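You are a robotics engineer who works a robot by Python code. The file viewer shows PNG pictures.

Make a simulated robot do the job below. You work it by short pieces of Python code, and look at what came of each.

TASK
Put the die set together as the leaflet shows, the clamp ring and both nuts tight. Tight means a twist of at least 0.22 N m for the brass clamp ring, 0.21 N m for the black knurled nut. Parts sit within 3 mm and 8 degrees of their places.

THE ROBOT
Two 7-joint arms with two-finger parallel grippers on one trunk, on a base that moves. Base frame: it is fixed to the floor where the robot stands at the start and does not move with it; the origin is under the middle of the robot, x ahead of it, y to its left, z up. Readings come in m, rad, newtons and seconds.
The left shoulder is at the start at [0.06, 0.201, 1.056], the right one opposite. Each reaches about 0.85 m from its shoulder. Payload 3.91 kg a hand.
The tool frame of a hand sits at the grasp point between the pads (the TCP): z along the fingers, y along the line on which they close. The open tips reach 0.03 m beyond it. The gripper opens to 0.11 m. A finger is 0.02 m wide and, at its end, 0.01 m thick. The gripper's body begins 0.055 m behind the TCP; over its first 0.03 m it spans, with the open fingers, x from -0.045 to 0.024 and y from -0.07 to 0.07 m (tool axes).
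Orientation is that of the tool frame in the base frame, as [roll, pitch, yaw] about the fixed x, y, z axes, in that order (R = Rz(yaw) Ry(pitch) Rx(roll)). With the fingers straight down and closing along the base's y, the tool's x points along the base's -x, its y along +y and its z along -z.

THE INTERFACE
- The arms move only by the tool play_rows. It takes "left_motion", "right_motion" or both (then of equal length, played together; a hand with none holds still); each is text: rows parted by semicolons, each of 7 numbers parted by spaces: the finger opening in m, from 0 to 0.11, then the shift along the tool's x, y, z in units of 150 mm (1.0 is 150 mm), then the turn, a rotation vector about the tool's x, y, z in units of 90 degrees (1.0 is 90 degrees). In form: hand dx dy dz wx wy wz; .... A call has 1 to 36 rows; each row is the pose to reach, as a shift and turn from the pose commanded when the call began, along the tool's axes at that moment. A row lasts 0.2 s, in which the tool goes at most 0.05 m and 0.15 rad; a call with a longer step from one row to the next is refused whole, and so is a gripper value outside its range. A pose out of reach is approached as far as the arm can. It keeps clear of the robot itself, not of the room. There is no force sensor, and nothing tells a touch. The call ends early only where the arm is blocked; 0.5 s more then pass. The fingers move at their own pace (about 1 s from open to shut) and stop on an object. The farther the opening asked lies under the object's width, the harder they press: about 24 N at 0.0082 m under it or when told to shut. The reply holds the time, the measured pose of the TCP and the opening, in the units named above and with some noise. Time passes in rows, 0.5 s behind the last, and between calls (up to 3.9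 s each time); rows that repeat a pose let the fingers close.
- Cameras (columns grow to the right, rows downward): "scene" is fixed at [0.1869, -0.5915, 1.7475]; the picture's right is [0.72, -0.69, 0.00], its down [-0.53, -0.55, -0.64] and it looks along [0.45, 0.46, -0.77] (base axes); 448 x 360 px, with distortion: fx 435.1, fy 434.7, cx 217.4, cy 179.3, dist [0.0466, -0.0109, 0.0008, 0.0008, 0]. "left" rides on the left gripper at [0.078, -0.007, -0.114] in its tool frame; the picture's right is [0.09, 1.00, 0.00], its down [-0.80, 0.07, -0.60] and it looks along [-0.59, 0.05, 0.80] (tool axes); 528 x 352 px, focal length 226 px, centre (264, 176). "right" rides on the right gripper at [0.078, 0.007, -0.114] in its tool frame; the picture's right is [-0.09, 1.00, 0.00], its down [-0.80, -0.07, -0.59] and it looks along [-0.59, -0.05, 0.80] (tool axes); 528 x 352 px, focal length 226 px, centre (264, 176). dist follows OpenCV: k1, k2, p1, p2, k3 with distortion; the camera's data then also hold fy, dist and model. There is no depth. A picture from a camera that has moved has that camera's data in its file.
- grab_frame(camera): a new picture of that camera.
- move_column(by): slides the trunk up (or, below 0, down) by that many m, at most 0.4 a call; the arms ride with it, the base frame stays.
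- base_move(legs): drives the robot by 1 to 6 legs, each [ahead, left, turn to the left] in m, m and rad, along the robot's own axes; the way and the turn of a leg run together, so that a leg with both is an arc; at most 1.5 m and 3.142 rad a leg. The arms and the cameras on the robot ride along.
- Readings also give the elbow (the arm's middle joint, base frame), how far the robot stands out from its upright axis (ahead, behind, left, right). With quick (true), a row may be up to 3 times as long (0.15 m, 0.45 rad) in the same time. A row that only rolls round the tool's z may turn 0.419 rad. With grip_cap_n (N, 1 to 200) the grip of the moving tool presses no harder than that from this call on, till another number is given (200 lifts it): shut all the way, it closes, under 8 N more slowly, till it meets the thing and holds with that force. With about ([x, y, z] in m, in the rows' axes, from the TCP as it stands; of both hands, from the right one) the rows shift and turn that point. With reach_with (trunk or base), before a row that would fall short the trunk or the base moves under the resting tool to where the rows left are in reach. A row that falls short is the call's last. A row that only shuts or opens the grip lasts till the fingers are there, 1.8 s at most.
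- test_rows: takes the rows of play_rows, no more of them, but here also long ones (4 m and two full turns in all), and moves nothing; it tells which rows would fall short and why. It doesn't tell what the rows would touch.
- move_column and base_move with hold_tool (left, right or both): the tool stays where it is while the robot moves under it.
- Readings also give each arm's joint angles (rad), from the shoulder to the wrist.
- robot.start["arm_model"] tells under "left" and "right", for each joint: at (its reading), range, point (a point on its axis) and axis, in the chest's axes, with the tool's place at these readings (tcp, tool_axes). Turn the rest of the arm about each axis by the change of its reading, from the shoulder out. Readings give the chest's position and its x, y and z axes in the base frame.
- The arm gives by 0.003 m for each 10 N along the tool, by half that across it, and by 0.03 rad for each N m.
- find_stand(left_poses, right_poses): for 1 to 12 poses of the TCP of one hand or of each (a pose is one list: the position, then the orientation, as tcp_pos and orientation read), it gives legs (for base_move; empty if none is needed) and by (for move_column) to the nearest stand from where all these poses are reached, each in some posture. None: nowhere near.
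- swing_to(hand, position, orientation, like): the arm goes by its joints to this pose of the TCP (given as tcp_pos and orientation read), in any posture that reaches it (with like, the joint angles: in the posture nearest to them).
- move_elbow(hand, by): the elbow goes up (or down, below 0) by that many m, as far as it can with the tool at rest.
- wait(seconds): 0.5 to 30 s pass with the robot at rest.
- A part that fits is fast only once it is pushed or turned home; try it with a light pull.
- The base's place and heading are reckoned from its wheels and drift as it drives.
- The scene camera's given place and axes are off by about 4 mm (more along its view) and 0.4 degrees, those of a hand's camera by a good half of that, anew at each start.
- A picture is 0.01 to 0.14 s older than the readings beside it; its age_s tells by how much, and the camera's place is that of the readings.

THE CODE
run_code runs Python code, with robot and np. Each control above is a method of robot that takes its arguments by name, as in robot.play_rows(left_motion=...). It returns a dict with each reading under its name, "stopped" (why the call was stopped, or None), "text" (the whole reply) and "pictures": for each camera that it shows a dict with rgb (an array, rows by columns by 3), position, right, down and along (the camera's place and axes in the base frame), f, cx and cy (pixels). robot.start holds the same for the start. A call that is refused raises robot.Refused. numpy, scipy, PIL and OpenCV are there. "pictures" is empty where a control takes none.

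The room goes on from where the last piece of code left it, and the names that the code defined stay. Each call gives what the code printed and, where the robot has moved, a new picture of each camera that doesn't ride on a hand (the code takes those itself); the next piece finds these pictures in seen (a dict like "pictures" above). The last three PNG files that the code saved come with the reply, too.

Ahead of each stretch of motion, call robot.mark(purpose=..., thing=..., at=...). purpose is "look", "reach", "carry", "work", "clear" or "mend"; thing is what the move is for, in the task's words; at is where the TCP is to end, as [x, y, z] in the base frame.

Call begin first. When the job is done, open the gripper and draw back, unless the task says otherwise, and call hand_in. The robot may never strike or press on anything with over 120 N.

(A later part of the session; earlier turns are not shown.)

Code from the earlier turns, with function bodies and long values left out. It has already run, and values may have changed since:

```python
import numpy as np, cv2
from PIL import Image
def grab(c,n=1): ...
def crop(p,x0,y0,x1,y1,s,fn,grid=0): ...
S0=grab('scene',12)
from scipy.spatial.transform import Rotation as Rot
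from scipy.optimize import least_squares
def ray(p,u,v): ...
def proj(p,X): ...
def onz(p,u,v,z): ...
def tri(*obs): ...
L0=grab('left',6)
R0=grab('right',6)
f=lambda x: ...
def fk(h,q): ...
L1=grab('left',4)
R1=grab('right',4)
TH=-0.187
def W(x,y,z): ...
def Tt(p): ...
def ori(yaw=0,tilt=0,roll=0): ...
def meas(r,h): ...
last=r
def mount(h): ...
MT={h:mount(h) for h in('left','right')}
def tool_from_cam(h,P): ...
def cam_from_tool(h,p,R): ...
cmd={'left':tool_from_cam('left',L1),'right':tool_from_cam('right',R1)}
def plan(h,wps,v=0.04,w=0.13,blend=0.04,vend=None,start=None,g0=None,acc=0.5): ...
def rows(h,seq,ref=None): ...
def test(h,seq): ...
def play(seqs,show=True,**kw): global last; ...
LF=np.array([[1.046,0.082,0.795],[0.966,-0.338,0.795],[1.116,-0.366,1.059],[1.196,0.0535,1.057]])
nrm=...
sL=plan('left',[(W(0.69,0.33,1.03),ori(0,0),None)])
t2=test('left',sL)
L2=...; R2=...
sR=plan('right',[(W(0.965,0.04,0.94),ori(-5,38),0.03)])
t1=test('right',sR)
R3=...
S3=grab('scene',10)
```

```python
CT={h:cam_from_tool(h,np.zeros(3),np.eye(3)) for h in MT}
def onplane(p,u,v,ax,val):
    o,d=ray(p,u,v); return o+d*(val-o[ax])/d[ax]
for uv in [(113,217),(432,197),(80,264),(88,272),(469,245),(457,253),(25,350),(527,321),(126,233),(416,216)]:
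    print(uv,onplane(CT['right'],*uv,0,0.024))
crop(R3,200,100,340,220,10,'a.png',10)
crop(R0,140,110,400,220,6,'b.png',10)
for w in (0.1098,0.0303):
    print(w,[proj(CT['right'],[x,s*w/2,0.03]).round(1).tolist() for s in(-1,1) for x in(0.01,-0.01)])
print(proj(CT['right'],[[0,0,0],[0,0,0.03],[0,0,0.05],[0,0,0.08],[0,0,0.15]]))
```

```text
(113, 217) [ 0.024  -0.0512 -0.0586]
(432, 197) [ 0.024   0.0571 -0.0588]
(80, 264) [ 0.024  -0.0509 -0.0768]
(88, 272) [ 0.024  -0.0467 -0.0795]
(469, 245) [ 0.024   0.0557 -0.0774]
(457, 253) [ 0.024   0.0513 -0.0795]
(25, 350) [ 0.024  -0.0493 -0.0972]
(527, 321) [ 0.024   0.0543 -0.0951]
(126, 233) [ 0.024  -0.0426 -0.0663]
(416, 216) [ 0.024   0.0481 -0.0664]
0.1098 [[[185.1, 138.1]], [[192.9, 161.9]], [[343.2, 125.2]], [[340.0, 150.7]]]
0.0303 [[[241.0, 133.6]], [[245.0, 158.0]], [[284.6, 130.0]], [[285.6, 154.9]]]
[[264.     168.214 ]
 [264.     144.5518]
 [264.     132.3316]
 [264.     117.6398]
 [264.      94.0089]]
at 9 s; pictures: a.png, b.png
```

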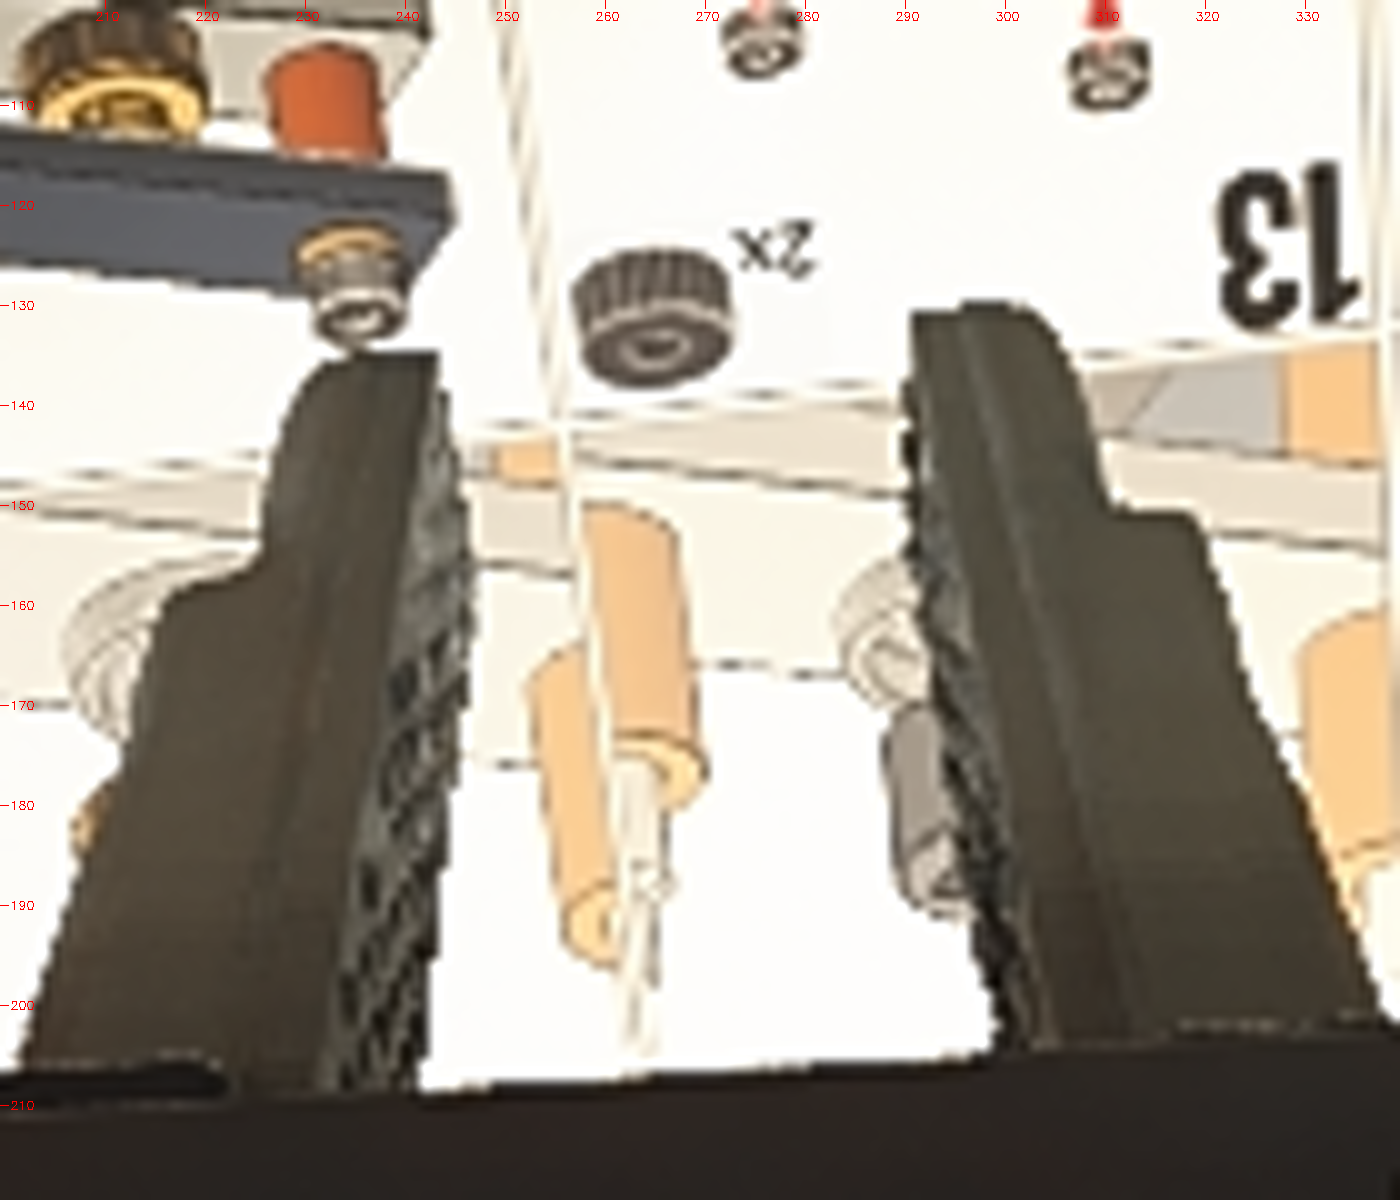

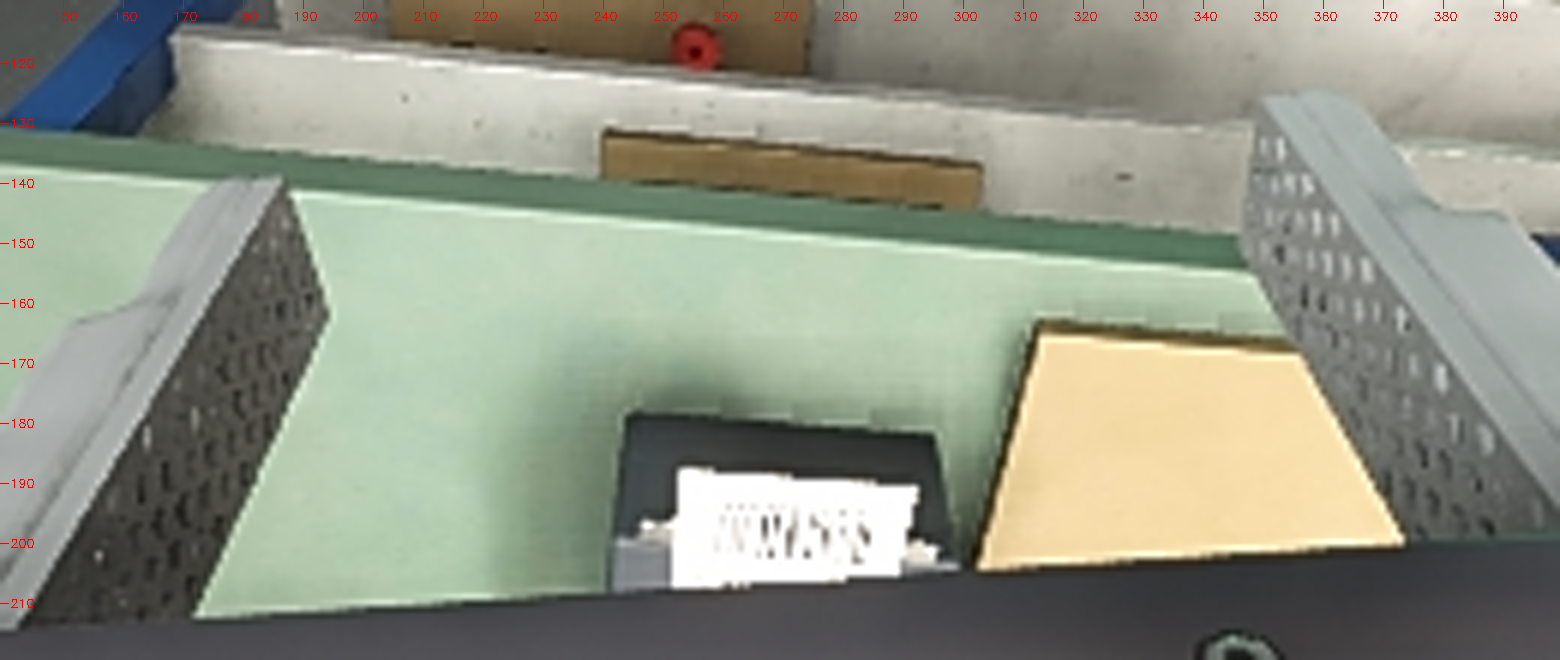

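```python
OBS={'postL':(W(0.628,0.094,0),0.008,0.83,0.987),'postR':(W(0.629,-0.049,0),0.009,0.83,0.987)}
def boxes(w):
    return {'f1':([-.01,w/2,-.055],[.01,w/2+.016,.03]),'f2':([-.01,-w/2-.016,-.055],[.01,-w/2,.03]),'body':([-.025,-.056,-.115],[.025,.056,-.055]),
    'motor':([-.046,-.028,-.115],[-.024,.028,-.055]),'cam':([.064,-.028,-.145],[.105,.028,-.1]),'brk':([.02,-.02,-.15],[.08,.02,-.12]),'wrist':([-.045,-.045,-.25],[.045,.045,-.115])}
def clear(seq,start=None,skip=()):
    best=(9,)
    S=[s for s in seq]
    for i,(p,R,g) in enumerate(S):
        for a in ((1,) if i==0 else (0.33,0.67,1)):
            pp=p if i==0 else S[i-1][0]*(1-a)+p*a
            for k,(c,r,z0,z1) in OBS.items():
                zs=np.linspace(z0,z1,30); X=(np.c_[np.full(30,c[0]),np.full(30,c[1]),zs]-pp)@R
                for b,(lo,hi) in boxes(g).items():
                    if b in skip: continue
                    d=np.linalg.norm(np.maximum(0,np.maximum(np.array(lo)-X,X-np.array(hi))),axis=1).min()-r
                    if d<best[0]: best=(round(float(d),4),k,b,i)
    return best
VIEWS={'L1':('left',L1),'L2':('left',L2),'R1':('right',R1),'R2':('right',R2),'R3':('right',R3)}
def look(h,name,n=4,show=True):
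    P=grab(h,n);VIEWS[name]=(h,P);P['grip']=last[h+'_gripper_width'];P['cmd']=(cmd[h][0].copy(),cmd[h][1].copy())
    p,R=tool_from_cam(h,P); print(name,'tcpT',Tt(p),'err mm',Tt(p-cmd[h][0])*1000,'rot',Tt(Rot.from_matrix(R@cmd[h][1].T).as_rotvec()))
    if show: crop(P,0,0,528,230,3,'a.png',20)
    return P
sR=plan('right',[(W(0.80,-0.09,0.99),ori(20,12),0.045),(W(0.665,-0.165,0.935),ori(45,0),0.055)],blend=0.1)
print(clear(sR));t1=test('right',sR)
if 'every row' in t1['text'] and clear(sR)[0]>0.01:
    robot.mark(purpose='reach',thing='the red disc',at=W(0.665,-0.165,0.85).tolist())
    play({'right':sR}); R4=look('right','R4')
```

```text
(0.0498, 'postR', 'body', 10)
every row is in reach
right t=12.7 T [ 0.6623 -0.1641  0.9373] err mm [-2.7389  0.8608  2.3   ] rot [ 0.0004  0.0047 -0.0008] grip 0.0553 q [0.337, 0.506, 0.607, 1.979, -0.771, 0.984, -0.04] col [-0.5, 0.09]
R4 tcpT [ 0.6619 -0.1638  0.9366] err mm [-3.0958  1.2066  1.5766] rot [0.0017 0.0035 0.0021]
at 13 s; pictures: scene, a.png
```

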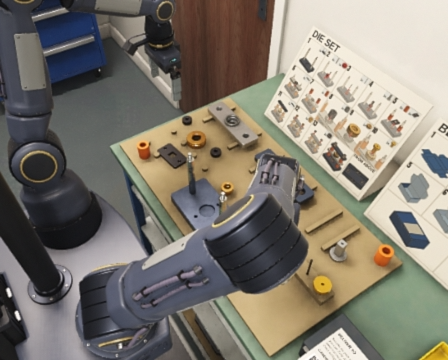

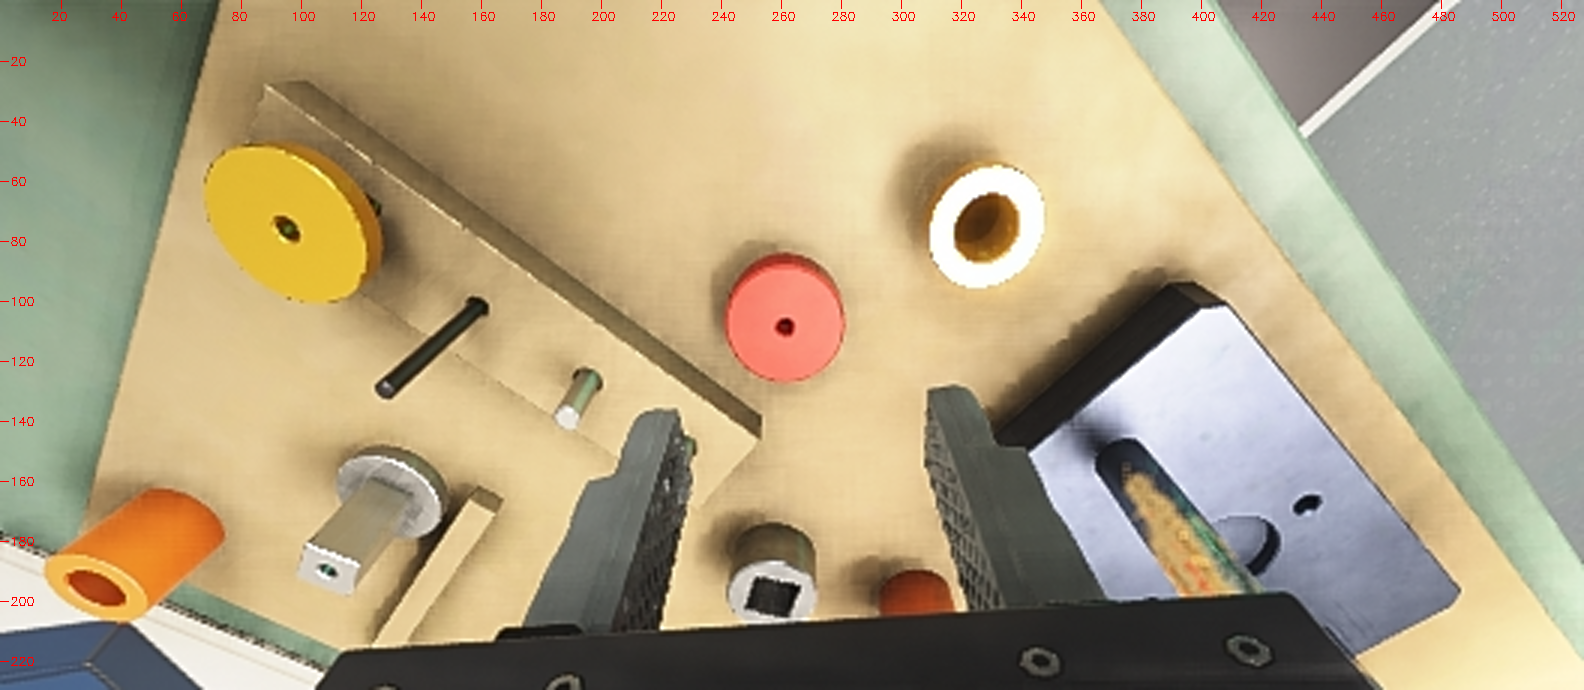

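```python
print(last['pictures'].keys())
for k,P in last['pictures'].items(): print(k,P['position'],P['along'])
from scipy.ndimage import map_coordinates, gaussian_filter
VIEWS['S0']=('scene',S0)
CAL={'left':np.zeros(6),'right':np.zeros(6),'scene':np.zeros(6)}
VN={}
def corr(P,c,vn=None):
    Rw=np.array([P['right'],P['down'],P['along']]).T; Rw=Rot.from_matrix(Rw).as_matrix()
    Q=dict(P); pos=np.array(P['position'])+Rw@c[:3]; Rw=Rw@Rot.from_rotvec(c[3:]).as_matrix()
    if vn is not None:
        piv=pos+Rw@np.array([0,-0.005,0.138]); Rn=Rot.from_rotvec(vn[3:]).as_matrix(); pos=piv+Rn@(pos-piv)+vn[:3]; Rw=Rn@Rw
    Q.update(position=pos,right=Rw[:,0],down=Rw[:,1],along=Rw[:,2]); return Q
def V(n): h,P=VIEWS[n]; return corr(P,CAL[h],VN.get(n))
def edges(P,uv,nr,search,sig=0.6):
    key='_sm%g'%sig
    im=gaussian_filter(P['rgb'].astype(float),(sig,sig,0))
    ts=np.arange(-search-1,search+1.01,0.25); X=uv[:,None,:]+ts[None,:,None]*nr[:,None,:]
    pr=np.stack([map_coordinates(im[...,c],[X[...,1],X[...,0]],order=1,mode='nearest') for c in range(3)],-1)
    g=np.linalg.norm(pr[:,4:]-pr[:,:-4],axis=2); t2=ts[2:-2]
    gw_=g*np.exp(-0.5*(t2/(search*1.2))**2); j=gw_[:,2:-2].argmax(1)+2
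    idx=j[:,None]+np.arange(-2,3); gg=np.take_along_axis(g,idx,1); gg=gg-gg.min(1,keepdims=True)+1e-6
    off=(gg*t2[idx]).sum(1)/gg.sum(1)
    return uv+off[:,None]*nr,g[np.arange(len(j)),j]
def circ(c,r,a0=0,a1=360,n=60):
    a=np.radians(np.linspace(a0,a1,n,endpoint=(a1-a0<360)))+TH
    P=np.c_[np.cos(a),np.sin(a),0*a]; return np.array(c)+r*P,np.c_[-np.sin(a),np.cos(a),0*a]
def seg(a,b,n=20):
    a=np.array(a,float);b=np.array(b,float);s=np.linspace(0,1,n)[:,None];return a+s*(b-a),np.tile((b-a)/np.linalg.norm(b-a),(n,1))
def cat(*L): return np.vstack([l[0] for l in L]),np.vstack([l[1] for l in L])
def pn(P,X,T):
    uv=proj(P,X);t=proj(P,X+1e-4*T)-uv;t/=np.linalg.norm(t,axis=1)[:,None];return uv,np.c_[t[:,1],-t[:,0]]
def fit(P,fun,x0,searches=(3,2,1.2,1.0),gmin=8,mask=None):
    x=np.array(x0,float)
    for s in searches:
        uv,nr=pn(P,*fun(x)); e,g=edges(P,uv,nr,s)
        ok=(g>gmin)&(uv[:,0]>2)&(uv[:,0]<P['rgb'].shape[1]-3)&(uv[:,1]>2)
        if mask is not None: ok&=mask(uv)
        def res(x): return ((proj(P,fun(x)[0])-e)*nr).sum(1)[ok]
        o=least_squares(res,x,loss='cauchy',f_scale=0.35,x_scale=1e-3);x=o.x
    return x,float(np.median(abs(o.fun))),e[ok]
def tile(P,X,e=None,label='',half=None,size=260,ctr=None):
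    uv=proj(P,X); c=(uv.max(0)+uv.min(0))/2 if ctr is None else np.array(ctr); half=half or int((uv.max(0)-uv.min(0)).max()/2+6); s=size/(2*half)
    M=np.array([[s,0,size/2-s*c[0]],[0,s,size/2-s*c[1]]]); im=cv2.warpAffine(np.clip(P['rgb'],0,255).astype(np.uint8),M,(size,size),flags=cv2.INTER_CUBIC)
    for q in uv: cv2.circle(im,tuple(np.round(M@np.r_[q,1]).astype(int).tolist()),1,(0,255,0),-1)
    if e is not None:
        for q in e: cv2.circle(im,tuple(np.round(M@np.r_[q,1]).astype(int).tolist()),0,(255,0,255),-1)
    cv2.putText(im,label,(3,14),0,0.45,(0,0,255),1); return im
def montage(T,fn,cols=6):
    T=list(T)
    while len(T)%cols: T.append(np.zeros_like(T[0]))
    Image.fromarray(np.vstack([np.hstack(T[i:i+cols]) for i in range(0,len(T),cols)])).save(fn)
OB={}
def addc(name,view,u,v,z,r,searches=(2.5,1.5,1.0,1.0),arc=(0,360),fixr=False):
    P=V(view); c=onz(P,u,v,z) if u is not None else np.array([v[0],v[1],z])
    fun=lambda x:circ([x[0],x[1],z],r if fixr else x[2],*arc)
    x,m,e=fit(P,fun,[c[0],c[1],r],searches); OB[(name,view)]=(proj(P,[x[0],x[1],z])[0],x[2],z)
    return tile(P,fun(x)[0],None,'%s %s d%.1f m%.2f'%(name,view,x[2]*2000,m))
T=[]
for name,z,r,L in [
 ('red',.832,.017,[('L1',113.2,77.6),('R1',457.3,133.2),('R4',261.5,108.3),('S0',265.5,260)]),
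 ('yel',.862,.017,[('L1',43.5,107),('R4',95,75.7),('S0',322,283.7)]),
 ('bush2',.838,.0145,[('L1',115,39.5),('R1',492,98.5),('R4',328.5,75.3),('S0',237.5,263.3)]),
 ('bush1',.838,.0145,[('L1',239,113.7),('L2',57.7,80.7),('S0',227,186)]),
 ('hN',.836,.0035,[('L1',217.8,41.2),('R4',435.5,167.7),('S0',195.2,216)]),
 ('or4',.858,.014,[('L1',73.5,183),('R4',31.3,195.3),('S0',385.5,250.3)]),
 ('or2',.858,.014,[('L1',208,152),('L2',26.7,139.7),('S0',264.7,183.5)]),
 ('or1',.858,.014,[('L1',390.3,57.7),('S0',142.2,144.2)]),
 ('col',.84,.014,[('L1',156.3,127.3),('R1',477,172),('R4',256.5,198.3),('S0',278,221)]),
 ('ring',.84,.0115,[('L1',337.3,136),('L2',219.3,115.3),('S0',196,137)]),
 ('nut1',.83,.0115,[('L1',374.3,146.3),('L2',280,133),('S0',186.7,118.6)]),
 ('blR',.84,.01,[('L1',185.3,172.7),('L2',20.3,171.7),('R1',475.3,210.3),('S0',300,190.5)]),
 ('grL',.845,.007,[('L2',257,187.7),('S0',218.5,108.5)]),
 ('grR',.845,.007,[('L1',291.3,181.3),('L2',174.3,181.7),('S0',245.3,135.3)]),
 ('stL',.82,.0035,[('L1',361.3,89.7),('L2',236.3,41.3),('S0',164.8,147.6)]),
 ('stR',.82,.0035,[('L1',325.5,90.8),('L2',182.3,44.3),('S0',178.8,160.5)]),
 ]:
    for vw,u,v in L: T.append(addc(name,vw,u,v,z,r,searches=(1.5,1.2,1,1)))
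montage(T[:24],'a.png');montage(T[24:],'b.png')
```

```text
dict_keys([])
at 13 s; pictures: a.png, b.png
```

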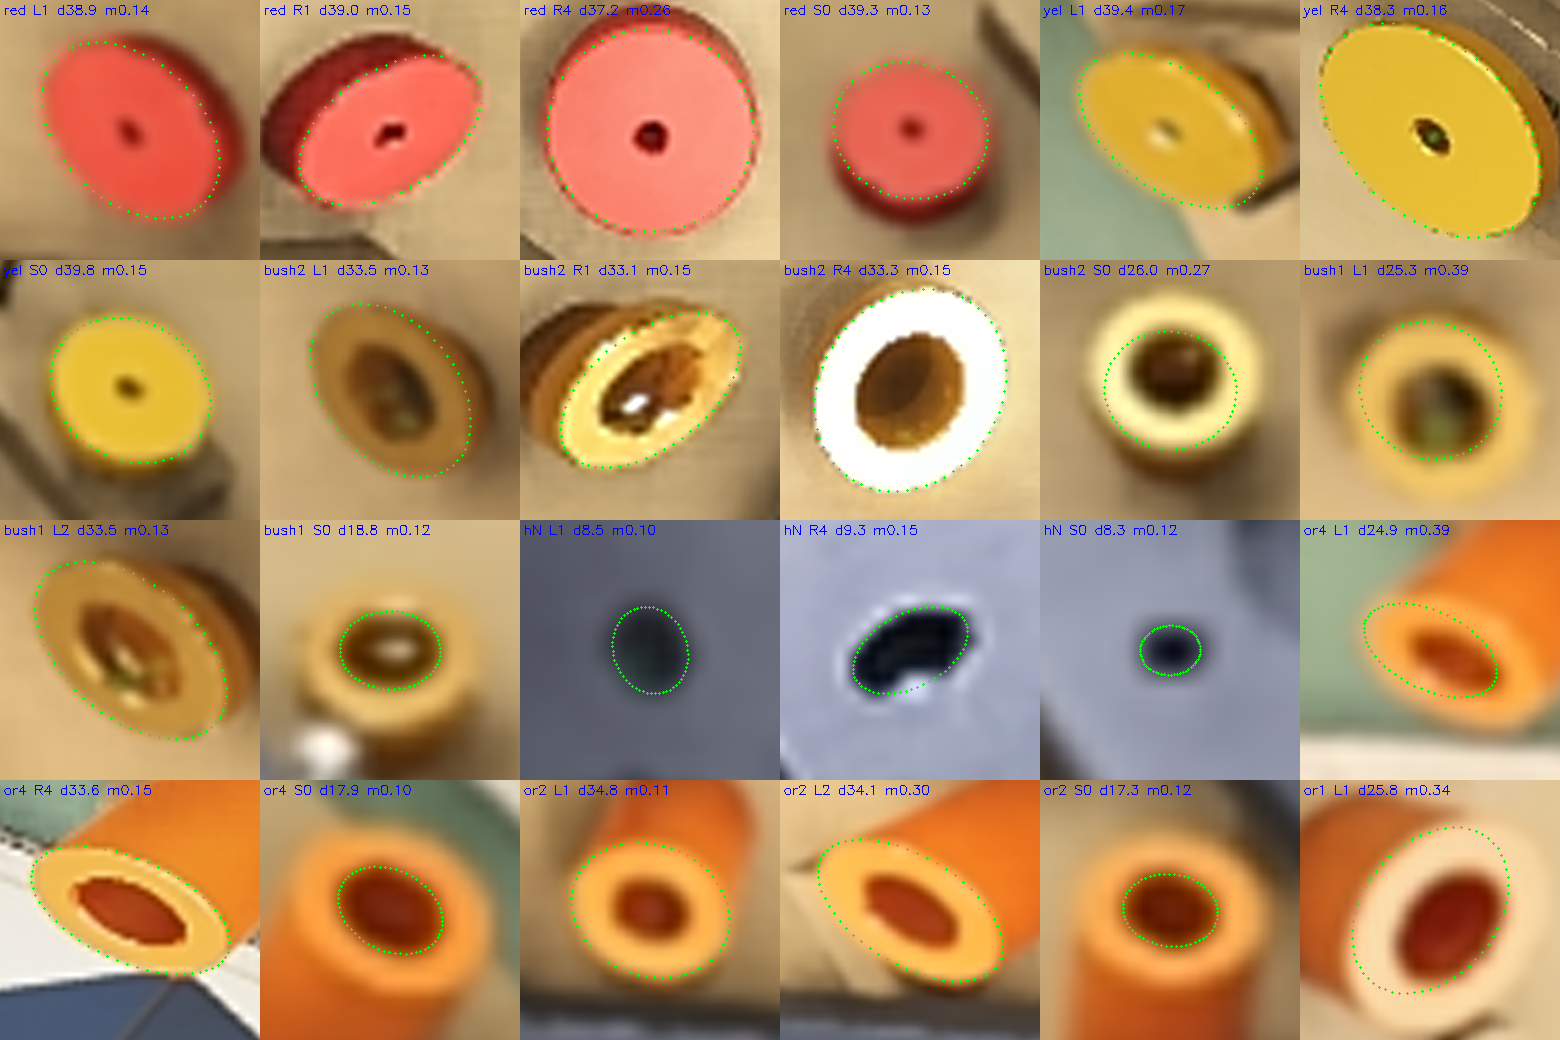

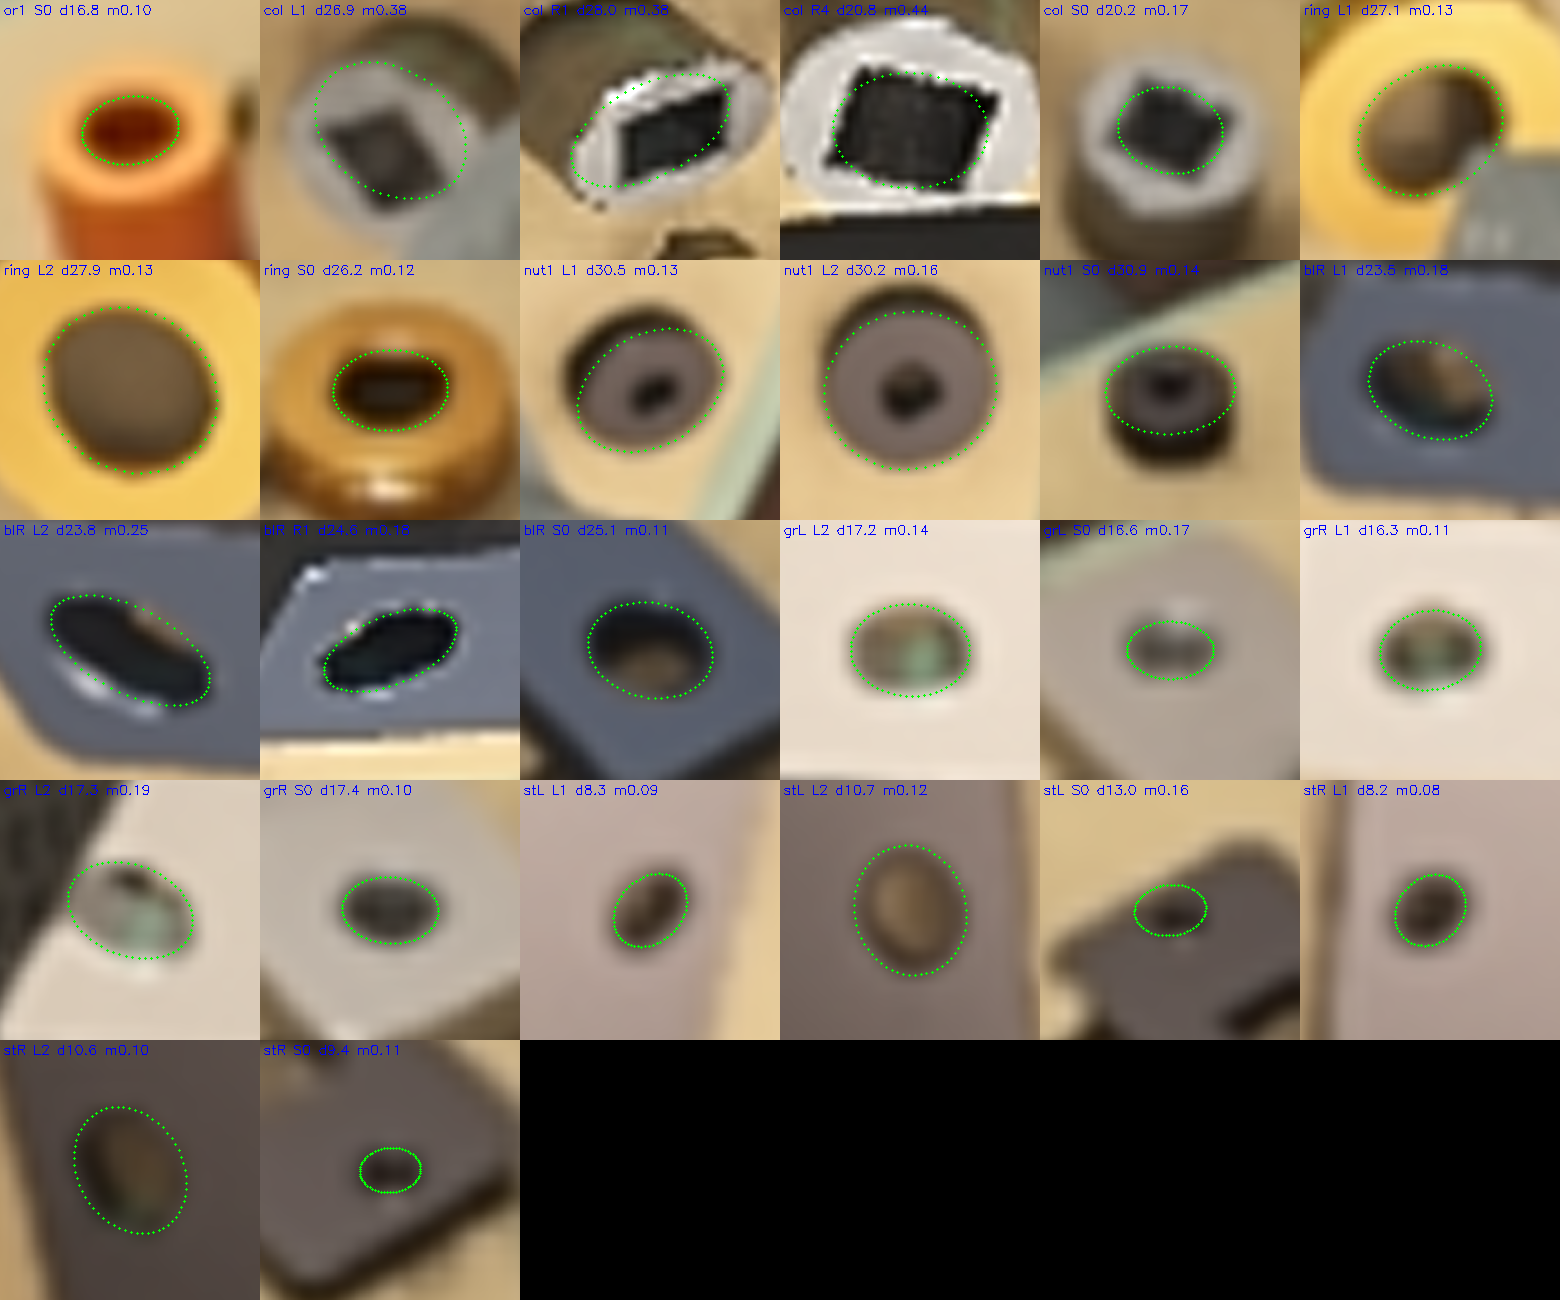

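```python
T=[]
for name,z,r,L in [
 ('red',.832,.019,[('R4',261.5,108.3)]),
 ('bush2',.838,.009,[('L1',115,39.5),('R1',492,98.5),('R4',328.5,75.3),('S0',237.5,263.3)]),
 ('bush1',.838,.009,[('L1',239,113.7),('L2',57.7,80.7),('S0',227,186)]),
 ('or4',.858,.0087,[('L1',73.5,183),('R4',31.3,195.3),('S0',385.5,250.3)]),
 ('or2',.858,.0087,[('L1',208,152),('L2',26.7,139.7),('S0',264.7,183.5)]),
 ('or1',.858,.0087,[('L1',390.3,57.7),('S0',142.2,144.2)]),
 ('or3',.858,.0087,[('L1',186.3,123.3),('S0',255,203.3)]),
 ('hF',.836,.0042,[('L1',219,84.2),('S0',217.5,204.2)]),
 ('boss',.855,.024,[('L1',321,184.5),('L2',215.3,187),('S0',231.8,120)]),
 ('blL',.84,.012,[('L1',247,176.7),('S0',267.2,157.2)]),
 ]:
    for vw,u,v in L: T.append(addc(name,vw,u,v,z,r,searches=(1.5,1.2,1,1)))
montage(T,'a.png')
def zooms(items,fn,half=12,size=312,cols=5):
    T=[]
    for P,u,v in items:
        u=int(round(u));v=int(round(v));s=size/(2*half)
        M=np.array([[s,0,size/2-s*u],[0,s,size/2-s*v]]); im=cv2.warpAffine(np.clip(P['rgb'],0,255).astype(np.uint8),M,(size,size),flags=cv2.INTER_CUBIC)
        st=5 if half<=20 else 10
        for x in range(-half,half):
            if (u+x)%st==0: X=int(size/2+s*x);cv2.line(im,(X,0),(X,6),(255,0,0),1);cv2.putText(im,str(u+x),(X-12,18),0,0.38,(255,0,0),1)
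            if (v+x)%st==0: Y=int(size/2+s*x);cv2.line(im,(0,Y),(6,Y),(255,0,0),1);cv2.putText(im,str(v+x),(8,Y+4),0,0.38,(255,0,0),1)
        for x in range(-half,half):
            for y in range(-half,half):
                if (u+x)%st==0 and (v+y)%st==0: cv2.circle(im,(int(size/2+s*x),int(size/2+s*y)),1,(0,255,255),-1)
        T.append(im)
    montage(T,fn,cols)
zooms([(L2,183,126),(L2,185,149),(L0,344,139),(L2,335,160),(L0,183,126),(R0,186,139),(R0,194,162),(R0,349,126),(R0,346,151),(R4,225,136),(R4,230,160),(R4,309,129),(R4,308,153),(R1,186,139),(R1,349,126)],'b.png')
zooms([(S0,278,221),(L1,156,127),(R1,477,172),(R4,257,198),(S0,341,243),(L1,89,159),(R4,109,190),(S0,119,144),(L1,436,32),(R1,368,67),(S0,270,352),(S0,402,262),(S0,358,200),(R3,80,70),(R4,26,175)],'c.png')
```

```text
at 13 s; pictures: a.png, b.png, c.png
```

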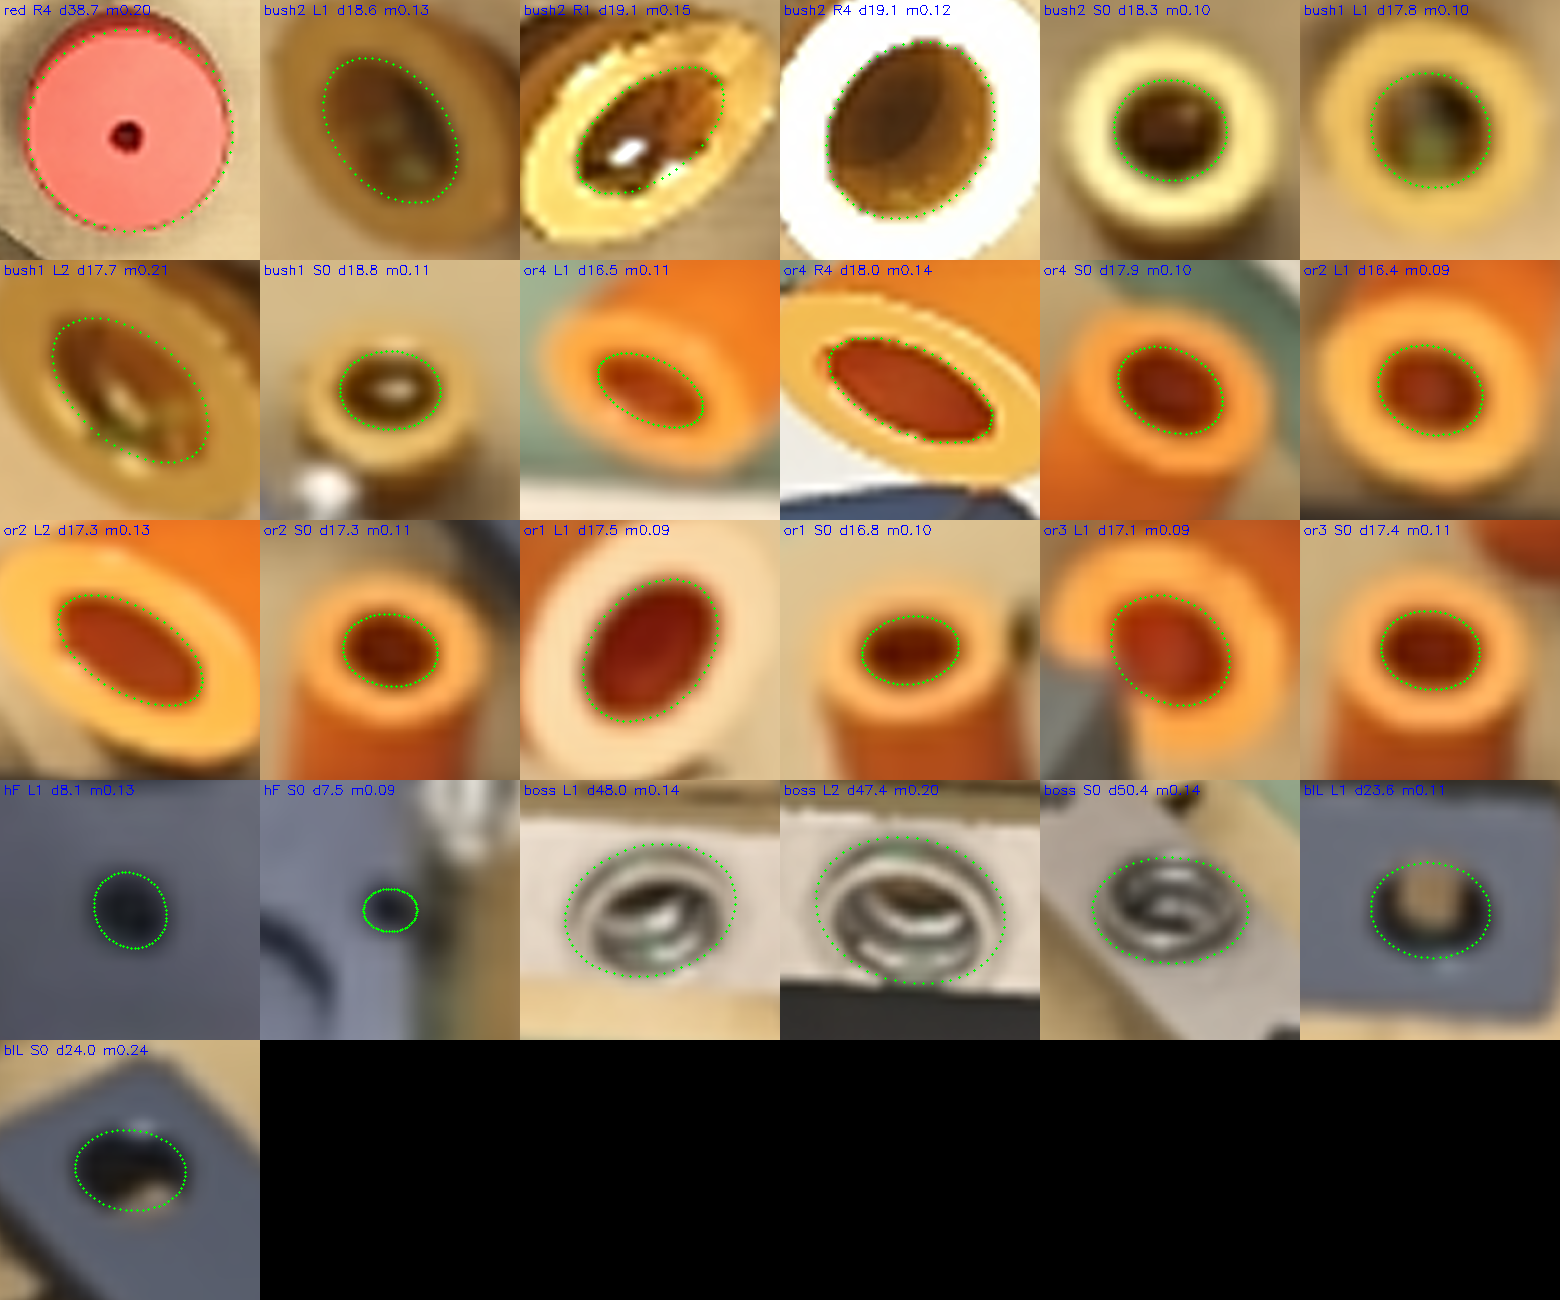

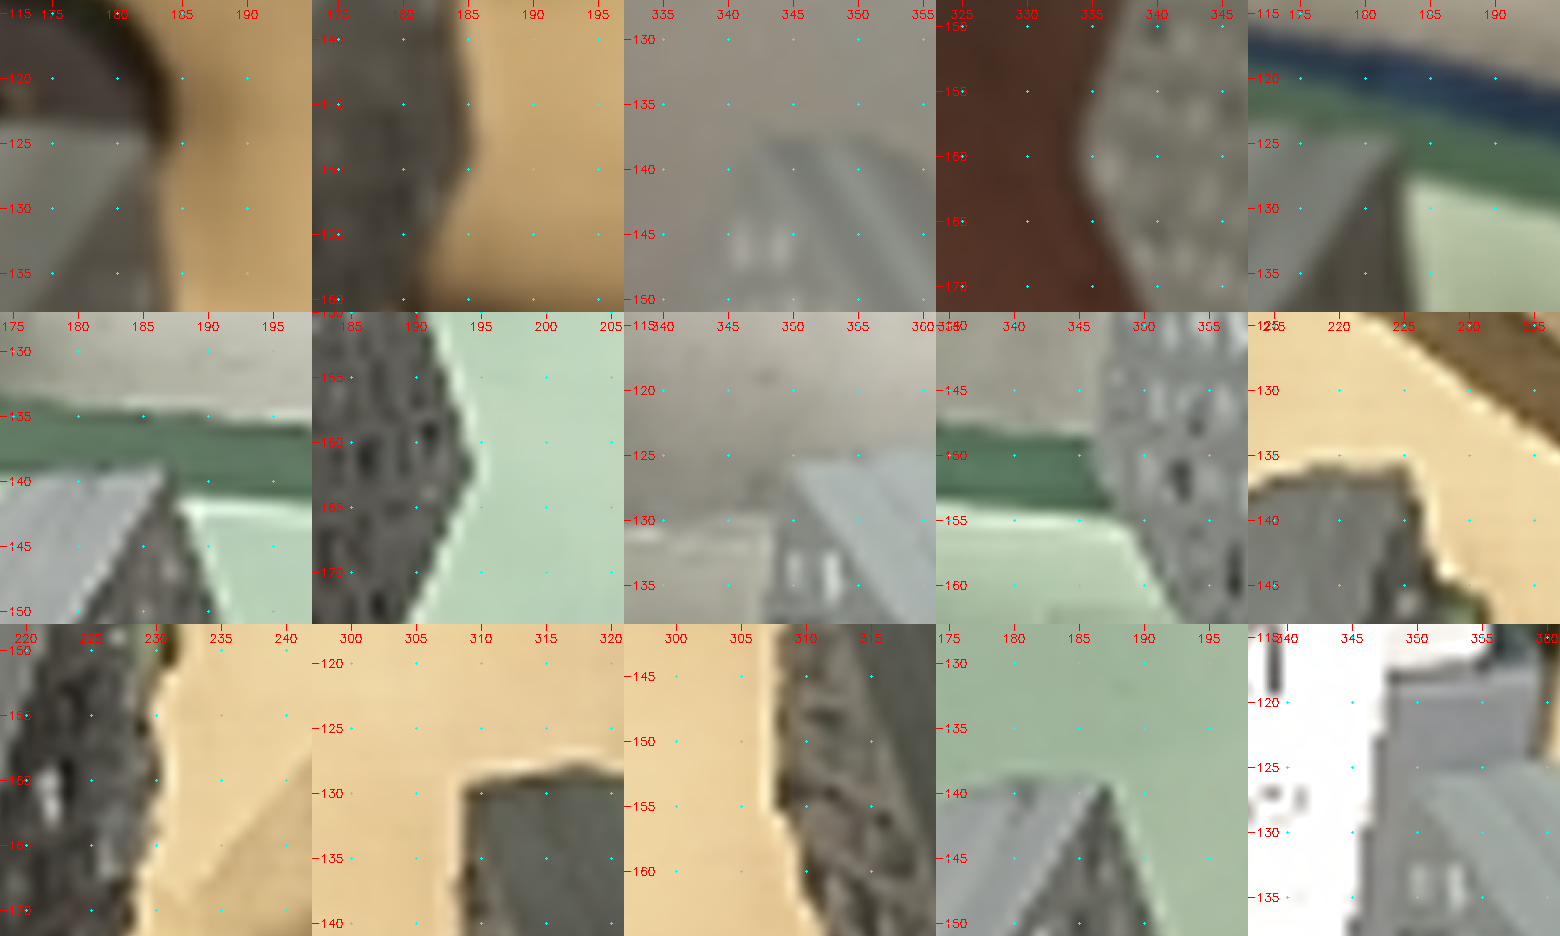

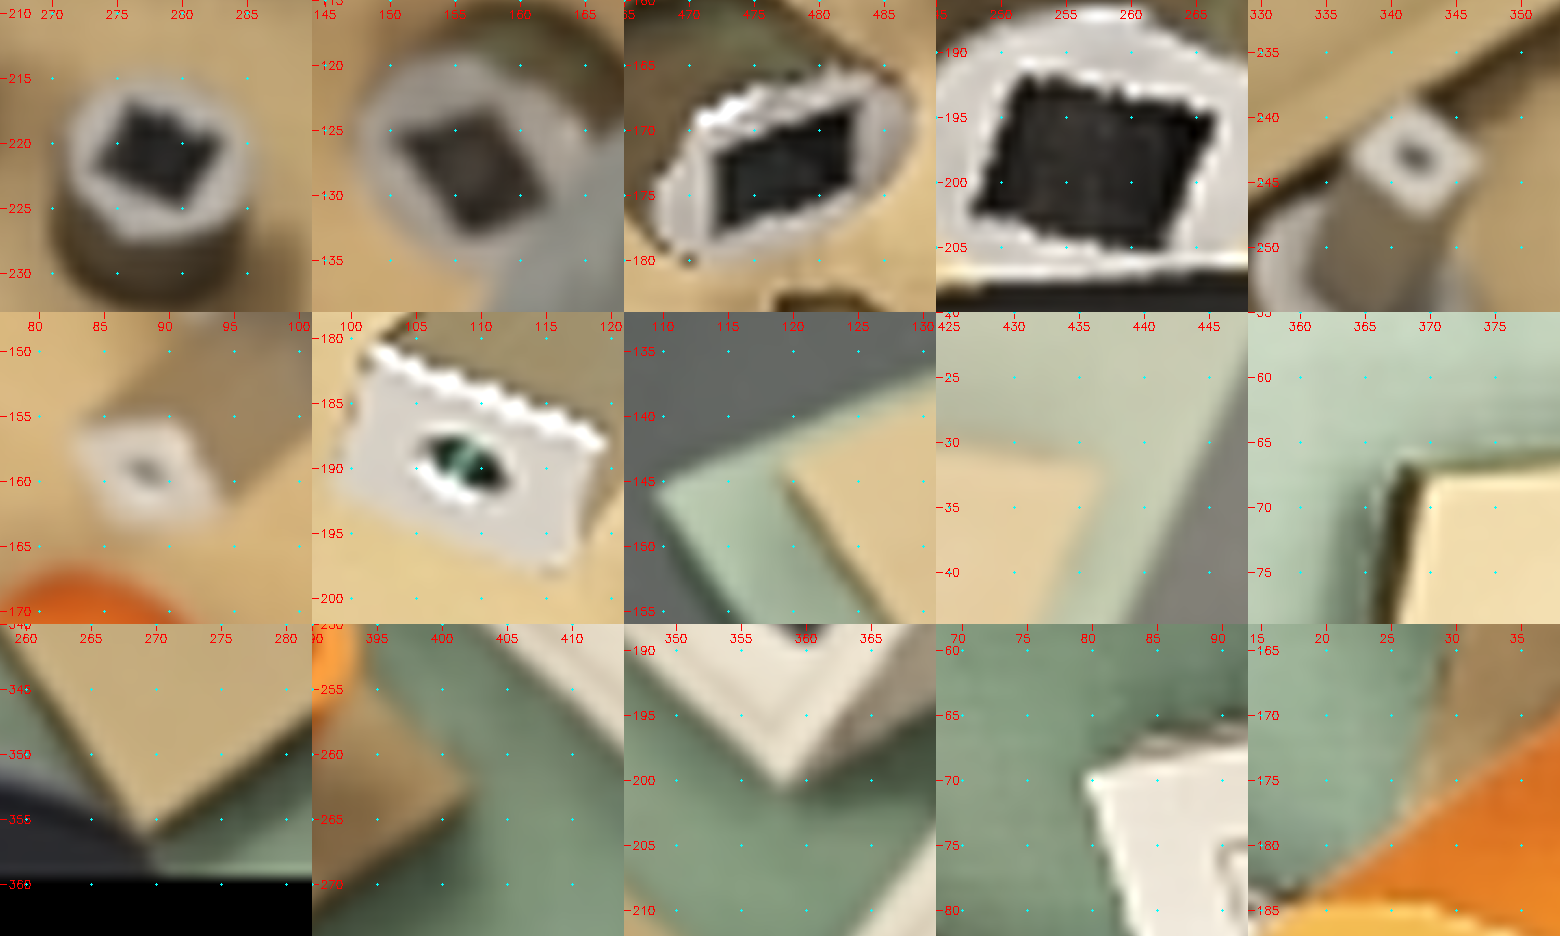

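```python
def addp(name,view,u,v,z,sg=0.4): OB[(name,view)]=(np.array([u,v],float),None,z); SG[(name,view)]=sg
SG={}
for k in [('col','L1'),('col','R1'),('col','R4'),('col','S0'),('stL','S0'),('boss','L1'),('boss','L2'),('boss','S0'),('nut1','S0')]: OB.pop(k,None)
addp('col','S0',278.05,220.9,.84);addp('col','L1',156.3,128.2,.84);addp('col','R1',477.4,173.1,.84);addp('col','R4',257.2,198.5,.84)
addp('pun','S0',341.7,243.1,.865);addp('pun','L1',88.3,159.3,.865);addp('pun','R4',108.7,189.6,.865)
addp('bc1','S0',119,143.7,.815,.6);addp('bc1','L1',437.2,31.7,.815,.6)
addp('bc4','S0',269.2,356.3,.815,.6);addp('bc4','R1',369.6,67.5,.815,.6)
addp('lf','S0',358.2,201.2,.81,.6);addp('lf','R3',79.4,69.2,.81,.6)
addp('red','R4',261.6,108.4,.832,.2);addp('nut1','S0',186.7,118.5,.835)
FT=[('right',.1098,[(186.8,138.8),(194.7,162.2),(349.0,125.5),(345.7,151.0)]),('right',.0553,[(225.4,135.7),(230.4,159.7),(308.4,129.2),(307.4,154.5)]),('right',.0303,[(243.3,134.6),(247,158.5),(290.5,130.5),(291.3,155.3)]),('left',.1098,[(182.6,124.3),(186.0,149.3),(341.7,137.3),(333.7,160.3)])]
PT={};FP=np.array([0.03,0.01,0.0012]);EXTRA=[]
def BA(sp=0.0003,sr=0.0008,verbose=True):
    global FP
    names=sorted({k[0] for k in OB}); vs=sorted({k[1] for k in OB if VIEWS[k[1]][0]!='scene'})
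    for n in names:
        if n not in PT:
            k=[k for k in OB if k[0]==n][0]; PT[n]=onz(V(k[1]),*OB[k][0],OB[k][2])
    x0=np.r_[CAL['left'],CAL['right'],CAL['scene'],FP,np.hstack([PT[n] for n in names]),np.hstack([VN.get(v,np.zeros(6)) for v in vs])]
    byv={}
    for k in OB: byv.setdefault(k[1],[]).append(k)
    ni={n:i for i,n in enumerate(names)}
    def un(x):
        C={'left':x[:6],'right':x[6:12],'scene':x[12:18]}; X=x[21:21+3*len(names)].reshape(-1,3); N=dict(zip(vs,x[21+3*len(names):].reshape(-1,6))); return C,x[18:21],X,N
    def res(x,det=False):
        C,fp,X,N=un(x); R=[];D={}
        for v,ks in byv.items():
            h,P=VIEWS[v]; e=proj(corr(P,C[h],N.get(v)),X[[ni[k[0]] for k in ks]])-np.array([OB[k][0] for k in ks])
            for k,ee in zip(ks,e): D[k]=ee
            R.append((e/np.array([SG.get(k,0.25) for k in ks])[:,None]).ravel())
        for h,w,uv in FT:
            e=proj(corr(CT[h],C[h]),[[sx*fp[1],sy*(w/2+fp[2]),fp[0]] for sy in(-1,1) for sx in(1,-1)])-np.array(uv); R.append(e.ravel()/0.4); D[('tip',h,w)]=e.ravel()
        for h in('left','right'): R.append(C[h]/np.r_[[0.002]*3,[0.005]*3])
        R.append(C['scene']/np.r_[[0.01]*3,[0.012]*3]); R.append((fp-[0.03,0.01,0.001])/[0.0005,0.0005,0.002])
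        for v in vs: R.append(N[v]/np.r_[[sp]*3,[sr]*3])
        R.append((X[:,2]-np.array([PT[n][2] for n in names]))/0.05)
        for f_ in EXTRA: R.append(np.atleast_1d(f_(lambda n:X[ni[n]])))
        return D if det else np.hstack(R)
    o=least_squares(res,x0,loss='soft_l1',f_scale=1.5,x_scale=1e-3); C,FP,X,N=un(o.x); CAL.update(C);VN.update(N)
    cov=np.linalg.inv(o.jac.T@o.jac); sd=np.sqrt(np.diag(cov))
    for n in names: PT[n]=X[ni[n]]
    print('cost',o.cost,'n',len(o.fun)-len(o.x),'FP',FP)
    for i,h in enumerate(C): print(h,C[h]*1000,'sd',sd[6*i:6*i+6]*1000)
    if verbose:
        for v in vs: print(v,N[v]*1000)
        for n in names: print(n,Tt(PT[n]),'sd',(sd[21+3*ni[n]:24+3*ni[n]]*1000).round(1))
    print('big',{k:e.round(1).tolist() for k,e in res(o.x,True).items() if abs(e).max()>0.7})
BA()
```

```text
cost 17.843098232897663 n 114 FP [0.03   0.0099 0.0012]
left [ 0.5799  1.4097 -2.8789  0.8902  3.6313  0.6503] sd [0.3604 0.4733 0.7479 2.0127 1.7404 1.173 ]
right [-2.0535 -0.5327  0.6042 -0.1934 -3.6466  0.1723] sd [0.2553 0.5226 0.7781 2.7202 1.3995 1.3312]
scene [-5.6528  2.6828  7.0866  1.9217 -4.366  -1.2811] sd [3.4141 3.9521 2.2507 3.3991 2.9777 2.1799]
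L1 [-0.1845  0.5562  0.0948  0.5074  0.0991  0.0202]
L2 [ 0.0778 -0.2361  0.0319 -0.4186 -0.0155  0.0946]
R1 [ 0.0975  0.0006 -0.0168 -0.0822 -0.0557 -0.0902]
R3 [-0.0287  0.0025 -0.0225  0.0331  0.0269 -0.0392]
R4 [ 0.0295 -0.1574 -0.0788  0.0733  0.0759 -0.1406]
bc1 [0.5438 0.3968 0.8101] sd [1.6 4.7 6.6]
bc4 [ 0.5428 -0.3439  0.8141] sd [2.6 2.5 8. ]
blL [0.8627 0.087  0.8407] sd [1.3 0.7 1.8]
blR [ 0.8635 -0.0565  0.8397] sd [0.7 0.6 1.1]
bush1 [0.7117 0.0644 0.8358] sd [0.6 0.6 1.1]
bush2 [ 0.6034 -0.1418  0.8361] sd [0.5 0.4 1. ]
col [ 0.7542 -0.1014  0.8404] sd [0.8 0.6 1.2]
grL [0.8638 0.3372 0.8399] sd [1.4 0.7 1.8]
grR [0.8639 0.1932 0.8395] sd [0.9 0.6 1.3]
hF [0.6573 0.0264 0.8374] sd [0.7 0.6 1.5]
hN [0.5899 0.0262 0.8374] sd [0.5 0.6 1. ]
lf [ 0.9941 -0.1491  0.8037] sd [1.1 1.6 1.6]
nut1 [0.7631 0.3655 0.8259] sd [1.  0.7 1.9]
or1 [0.5863 0.3107 0.8563] sd [1.  1.7 3. ]
or2 [0.7913 0.0031 0.8567] sd [0.7 0.6 1.1]
or3 [ 0.7311 -0.0353  0.8572] sd [0.8 0.6 1.3]
or4 [ 0.9038 -0.3091  0.8557] sd [1.1 0.8 1.3]
pun [ 0.8259 -0.2435  0.866 ] sd [1.1 0.7 1.3]
red [ 0.6663 -0.1668  0.8274] sd [0.5 0.4 1. ]
ring [0.7409 0.2726 0.8328] sd [0.7 0.6 1.4]
stL [0.6461 0.2944 0.8231] sd [0.6 0.5 1.6]
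stR [0.6555 0.2273 0.8221] sd [0.6 0.5 1.2]
yel [ 0.7242 -0.2928  0.8544] sd [0.7 0.6 1.2]
big {}
at 13 s; pictures: none, as the robot has not moved
```

```python
def fc(view,c,r,z=None,arc=(0,360),free='xyr',searches=(2,1.5,1,1),label='',mask=None,half=None,P=None,size=390,quiet=False):
    P=P or V(view); b=np.r_[Tt(c),r]
    if z is not None: b[2]=z
    ix=['xyzr'.index(ch) for ch in free]
    def full(x): y=b.copy();y[ix]=x;return y
    arcs=arc if isinstance(arc,list) else [arc]
    def fun(x): y=full(x); return cat(*[circ(W(*y[:3]),y[3],*a,n=max(12,int((a[1]-a[0])/5))) for a in arcs])
    x,m,e=fit(P,fun,b[ix],searches,mask=mask); y=full(x)
    if not quiet: print(label,view,'T',y[:3],'d %.2f med %.2f'%(y[3]*2000,m))
    TL.append(tile(P,fun(x)[0],e,label+' '+view,half=half,size=size)); return W(*y[:3]),y[3]
TL=[]
def flush(fn='b.png',cols=4):
    global TL; montage(TL,fn,min(cols,len(TL))); TL=[]
C0=(PT['hN']+PT['hF'])/2
c,r=fc('L1',C0,0.0205,label='pocket')
fc('S0',C0,0.0205,label='pocket')
fc('R4',C0,0.0205,arc=(60,200),free='r',label='pocket',half=25)
fc('R4',C0,0.0205,z=0.831,arc=(60,150),free='z',label='floor',half=25)
fc('S0',C0,0.0205,z=0.831,arc=(0,110),free='z',label='floor',half=14)
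c,r=fc('R1',PT['red'],0.0198,label='red')
fc('R1',c,r,z=0.813,arc=(170,300),free='z',label='red bottom',half=20)
c,r=fc('R4',PT['red'],0.0198,label='red')
flush()
```

```text
pocket L1 T [0.6238 0.0262 0.8374] d 41.52 med 0.10
pocket S0 T [0.6237 0.0263 0.8374] d 41.91 med 0.13
pocket R4 T [0.6236 0.0263 0.8374] d 41.02 med 0.27
floor R4 T [0.6236 0.0263 0.829 ] d 41.00 med 0.15
floor S0 T [0.6236 0.0263 0.8377] d 41.00 med 0.14
red R1 T [ 0.6661 -0.167   0.8274] d 39.31 med 0.15
red bottom R1 T [ 0.6661 -0.167   0.813 ] d 39.31 med 0.17
red R4 T [ 0.6659 -0.1665  0.8274] d 39.34 med 0.17
at 13 s; pictures: b.png
```

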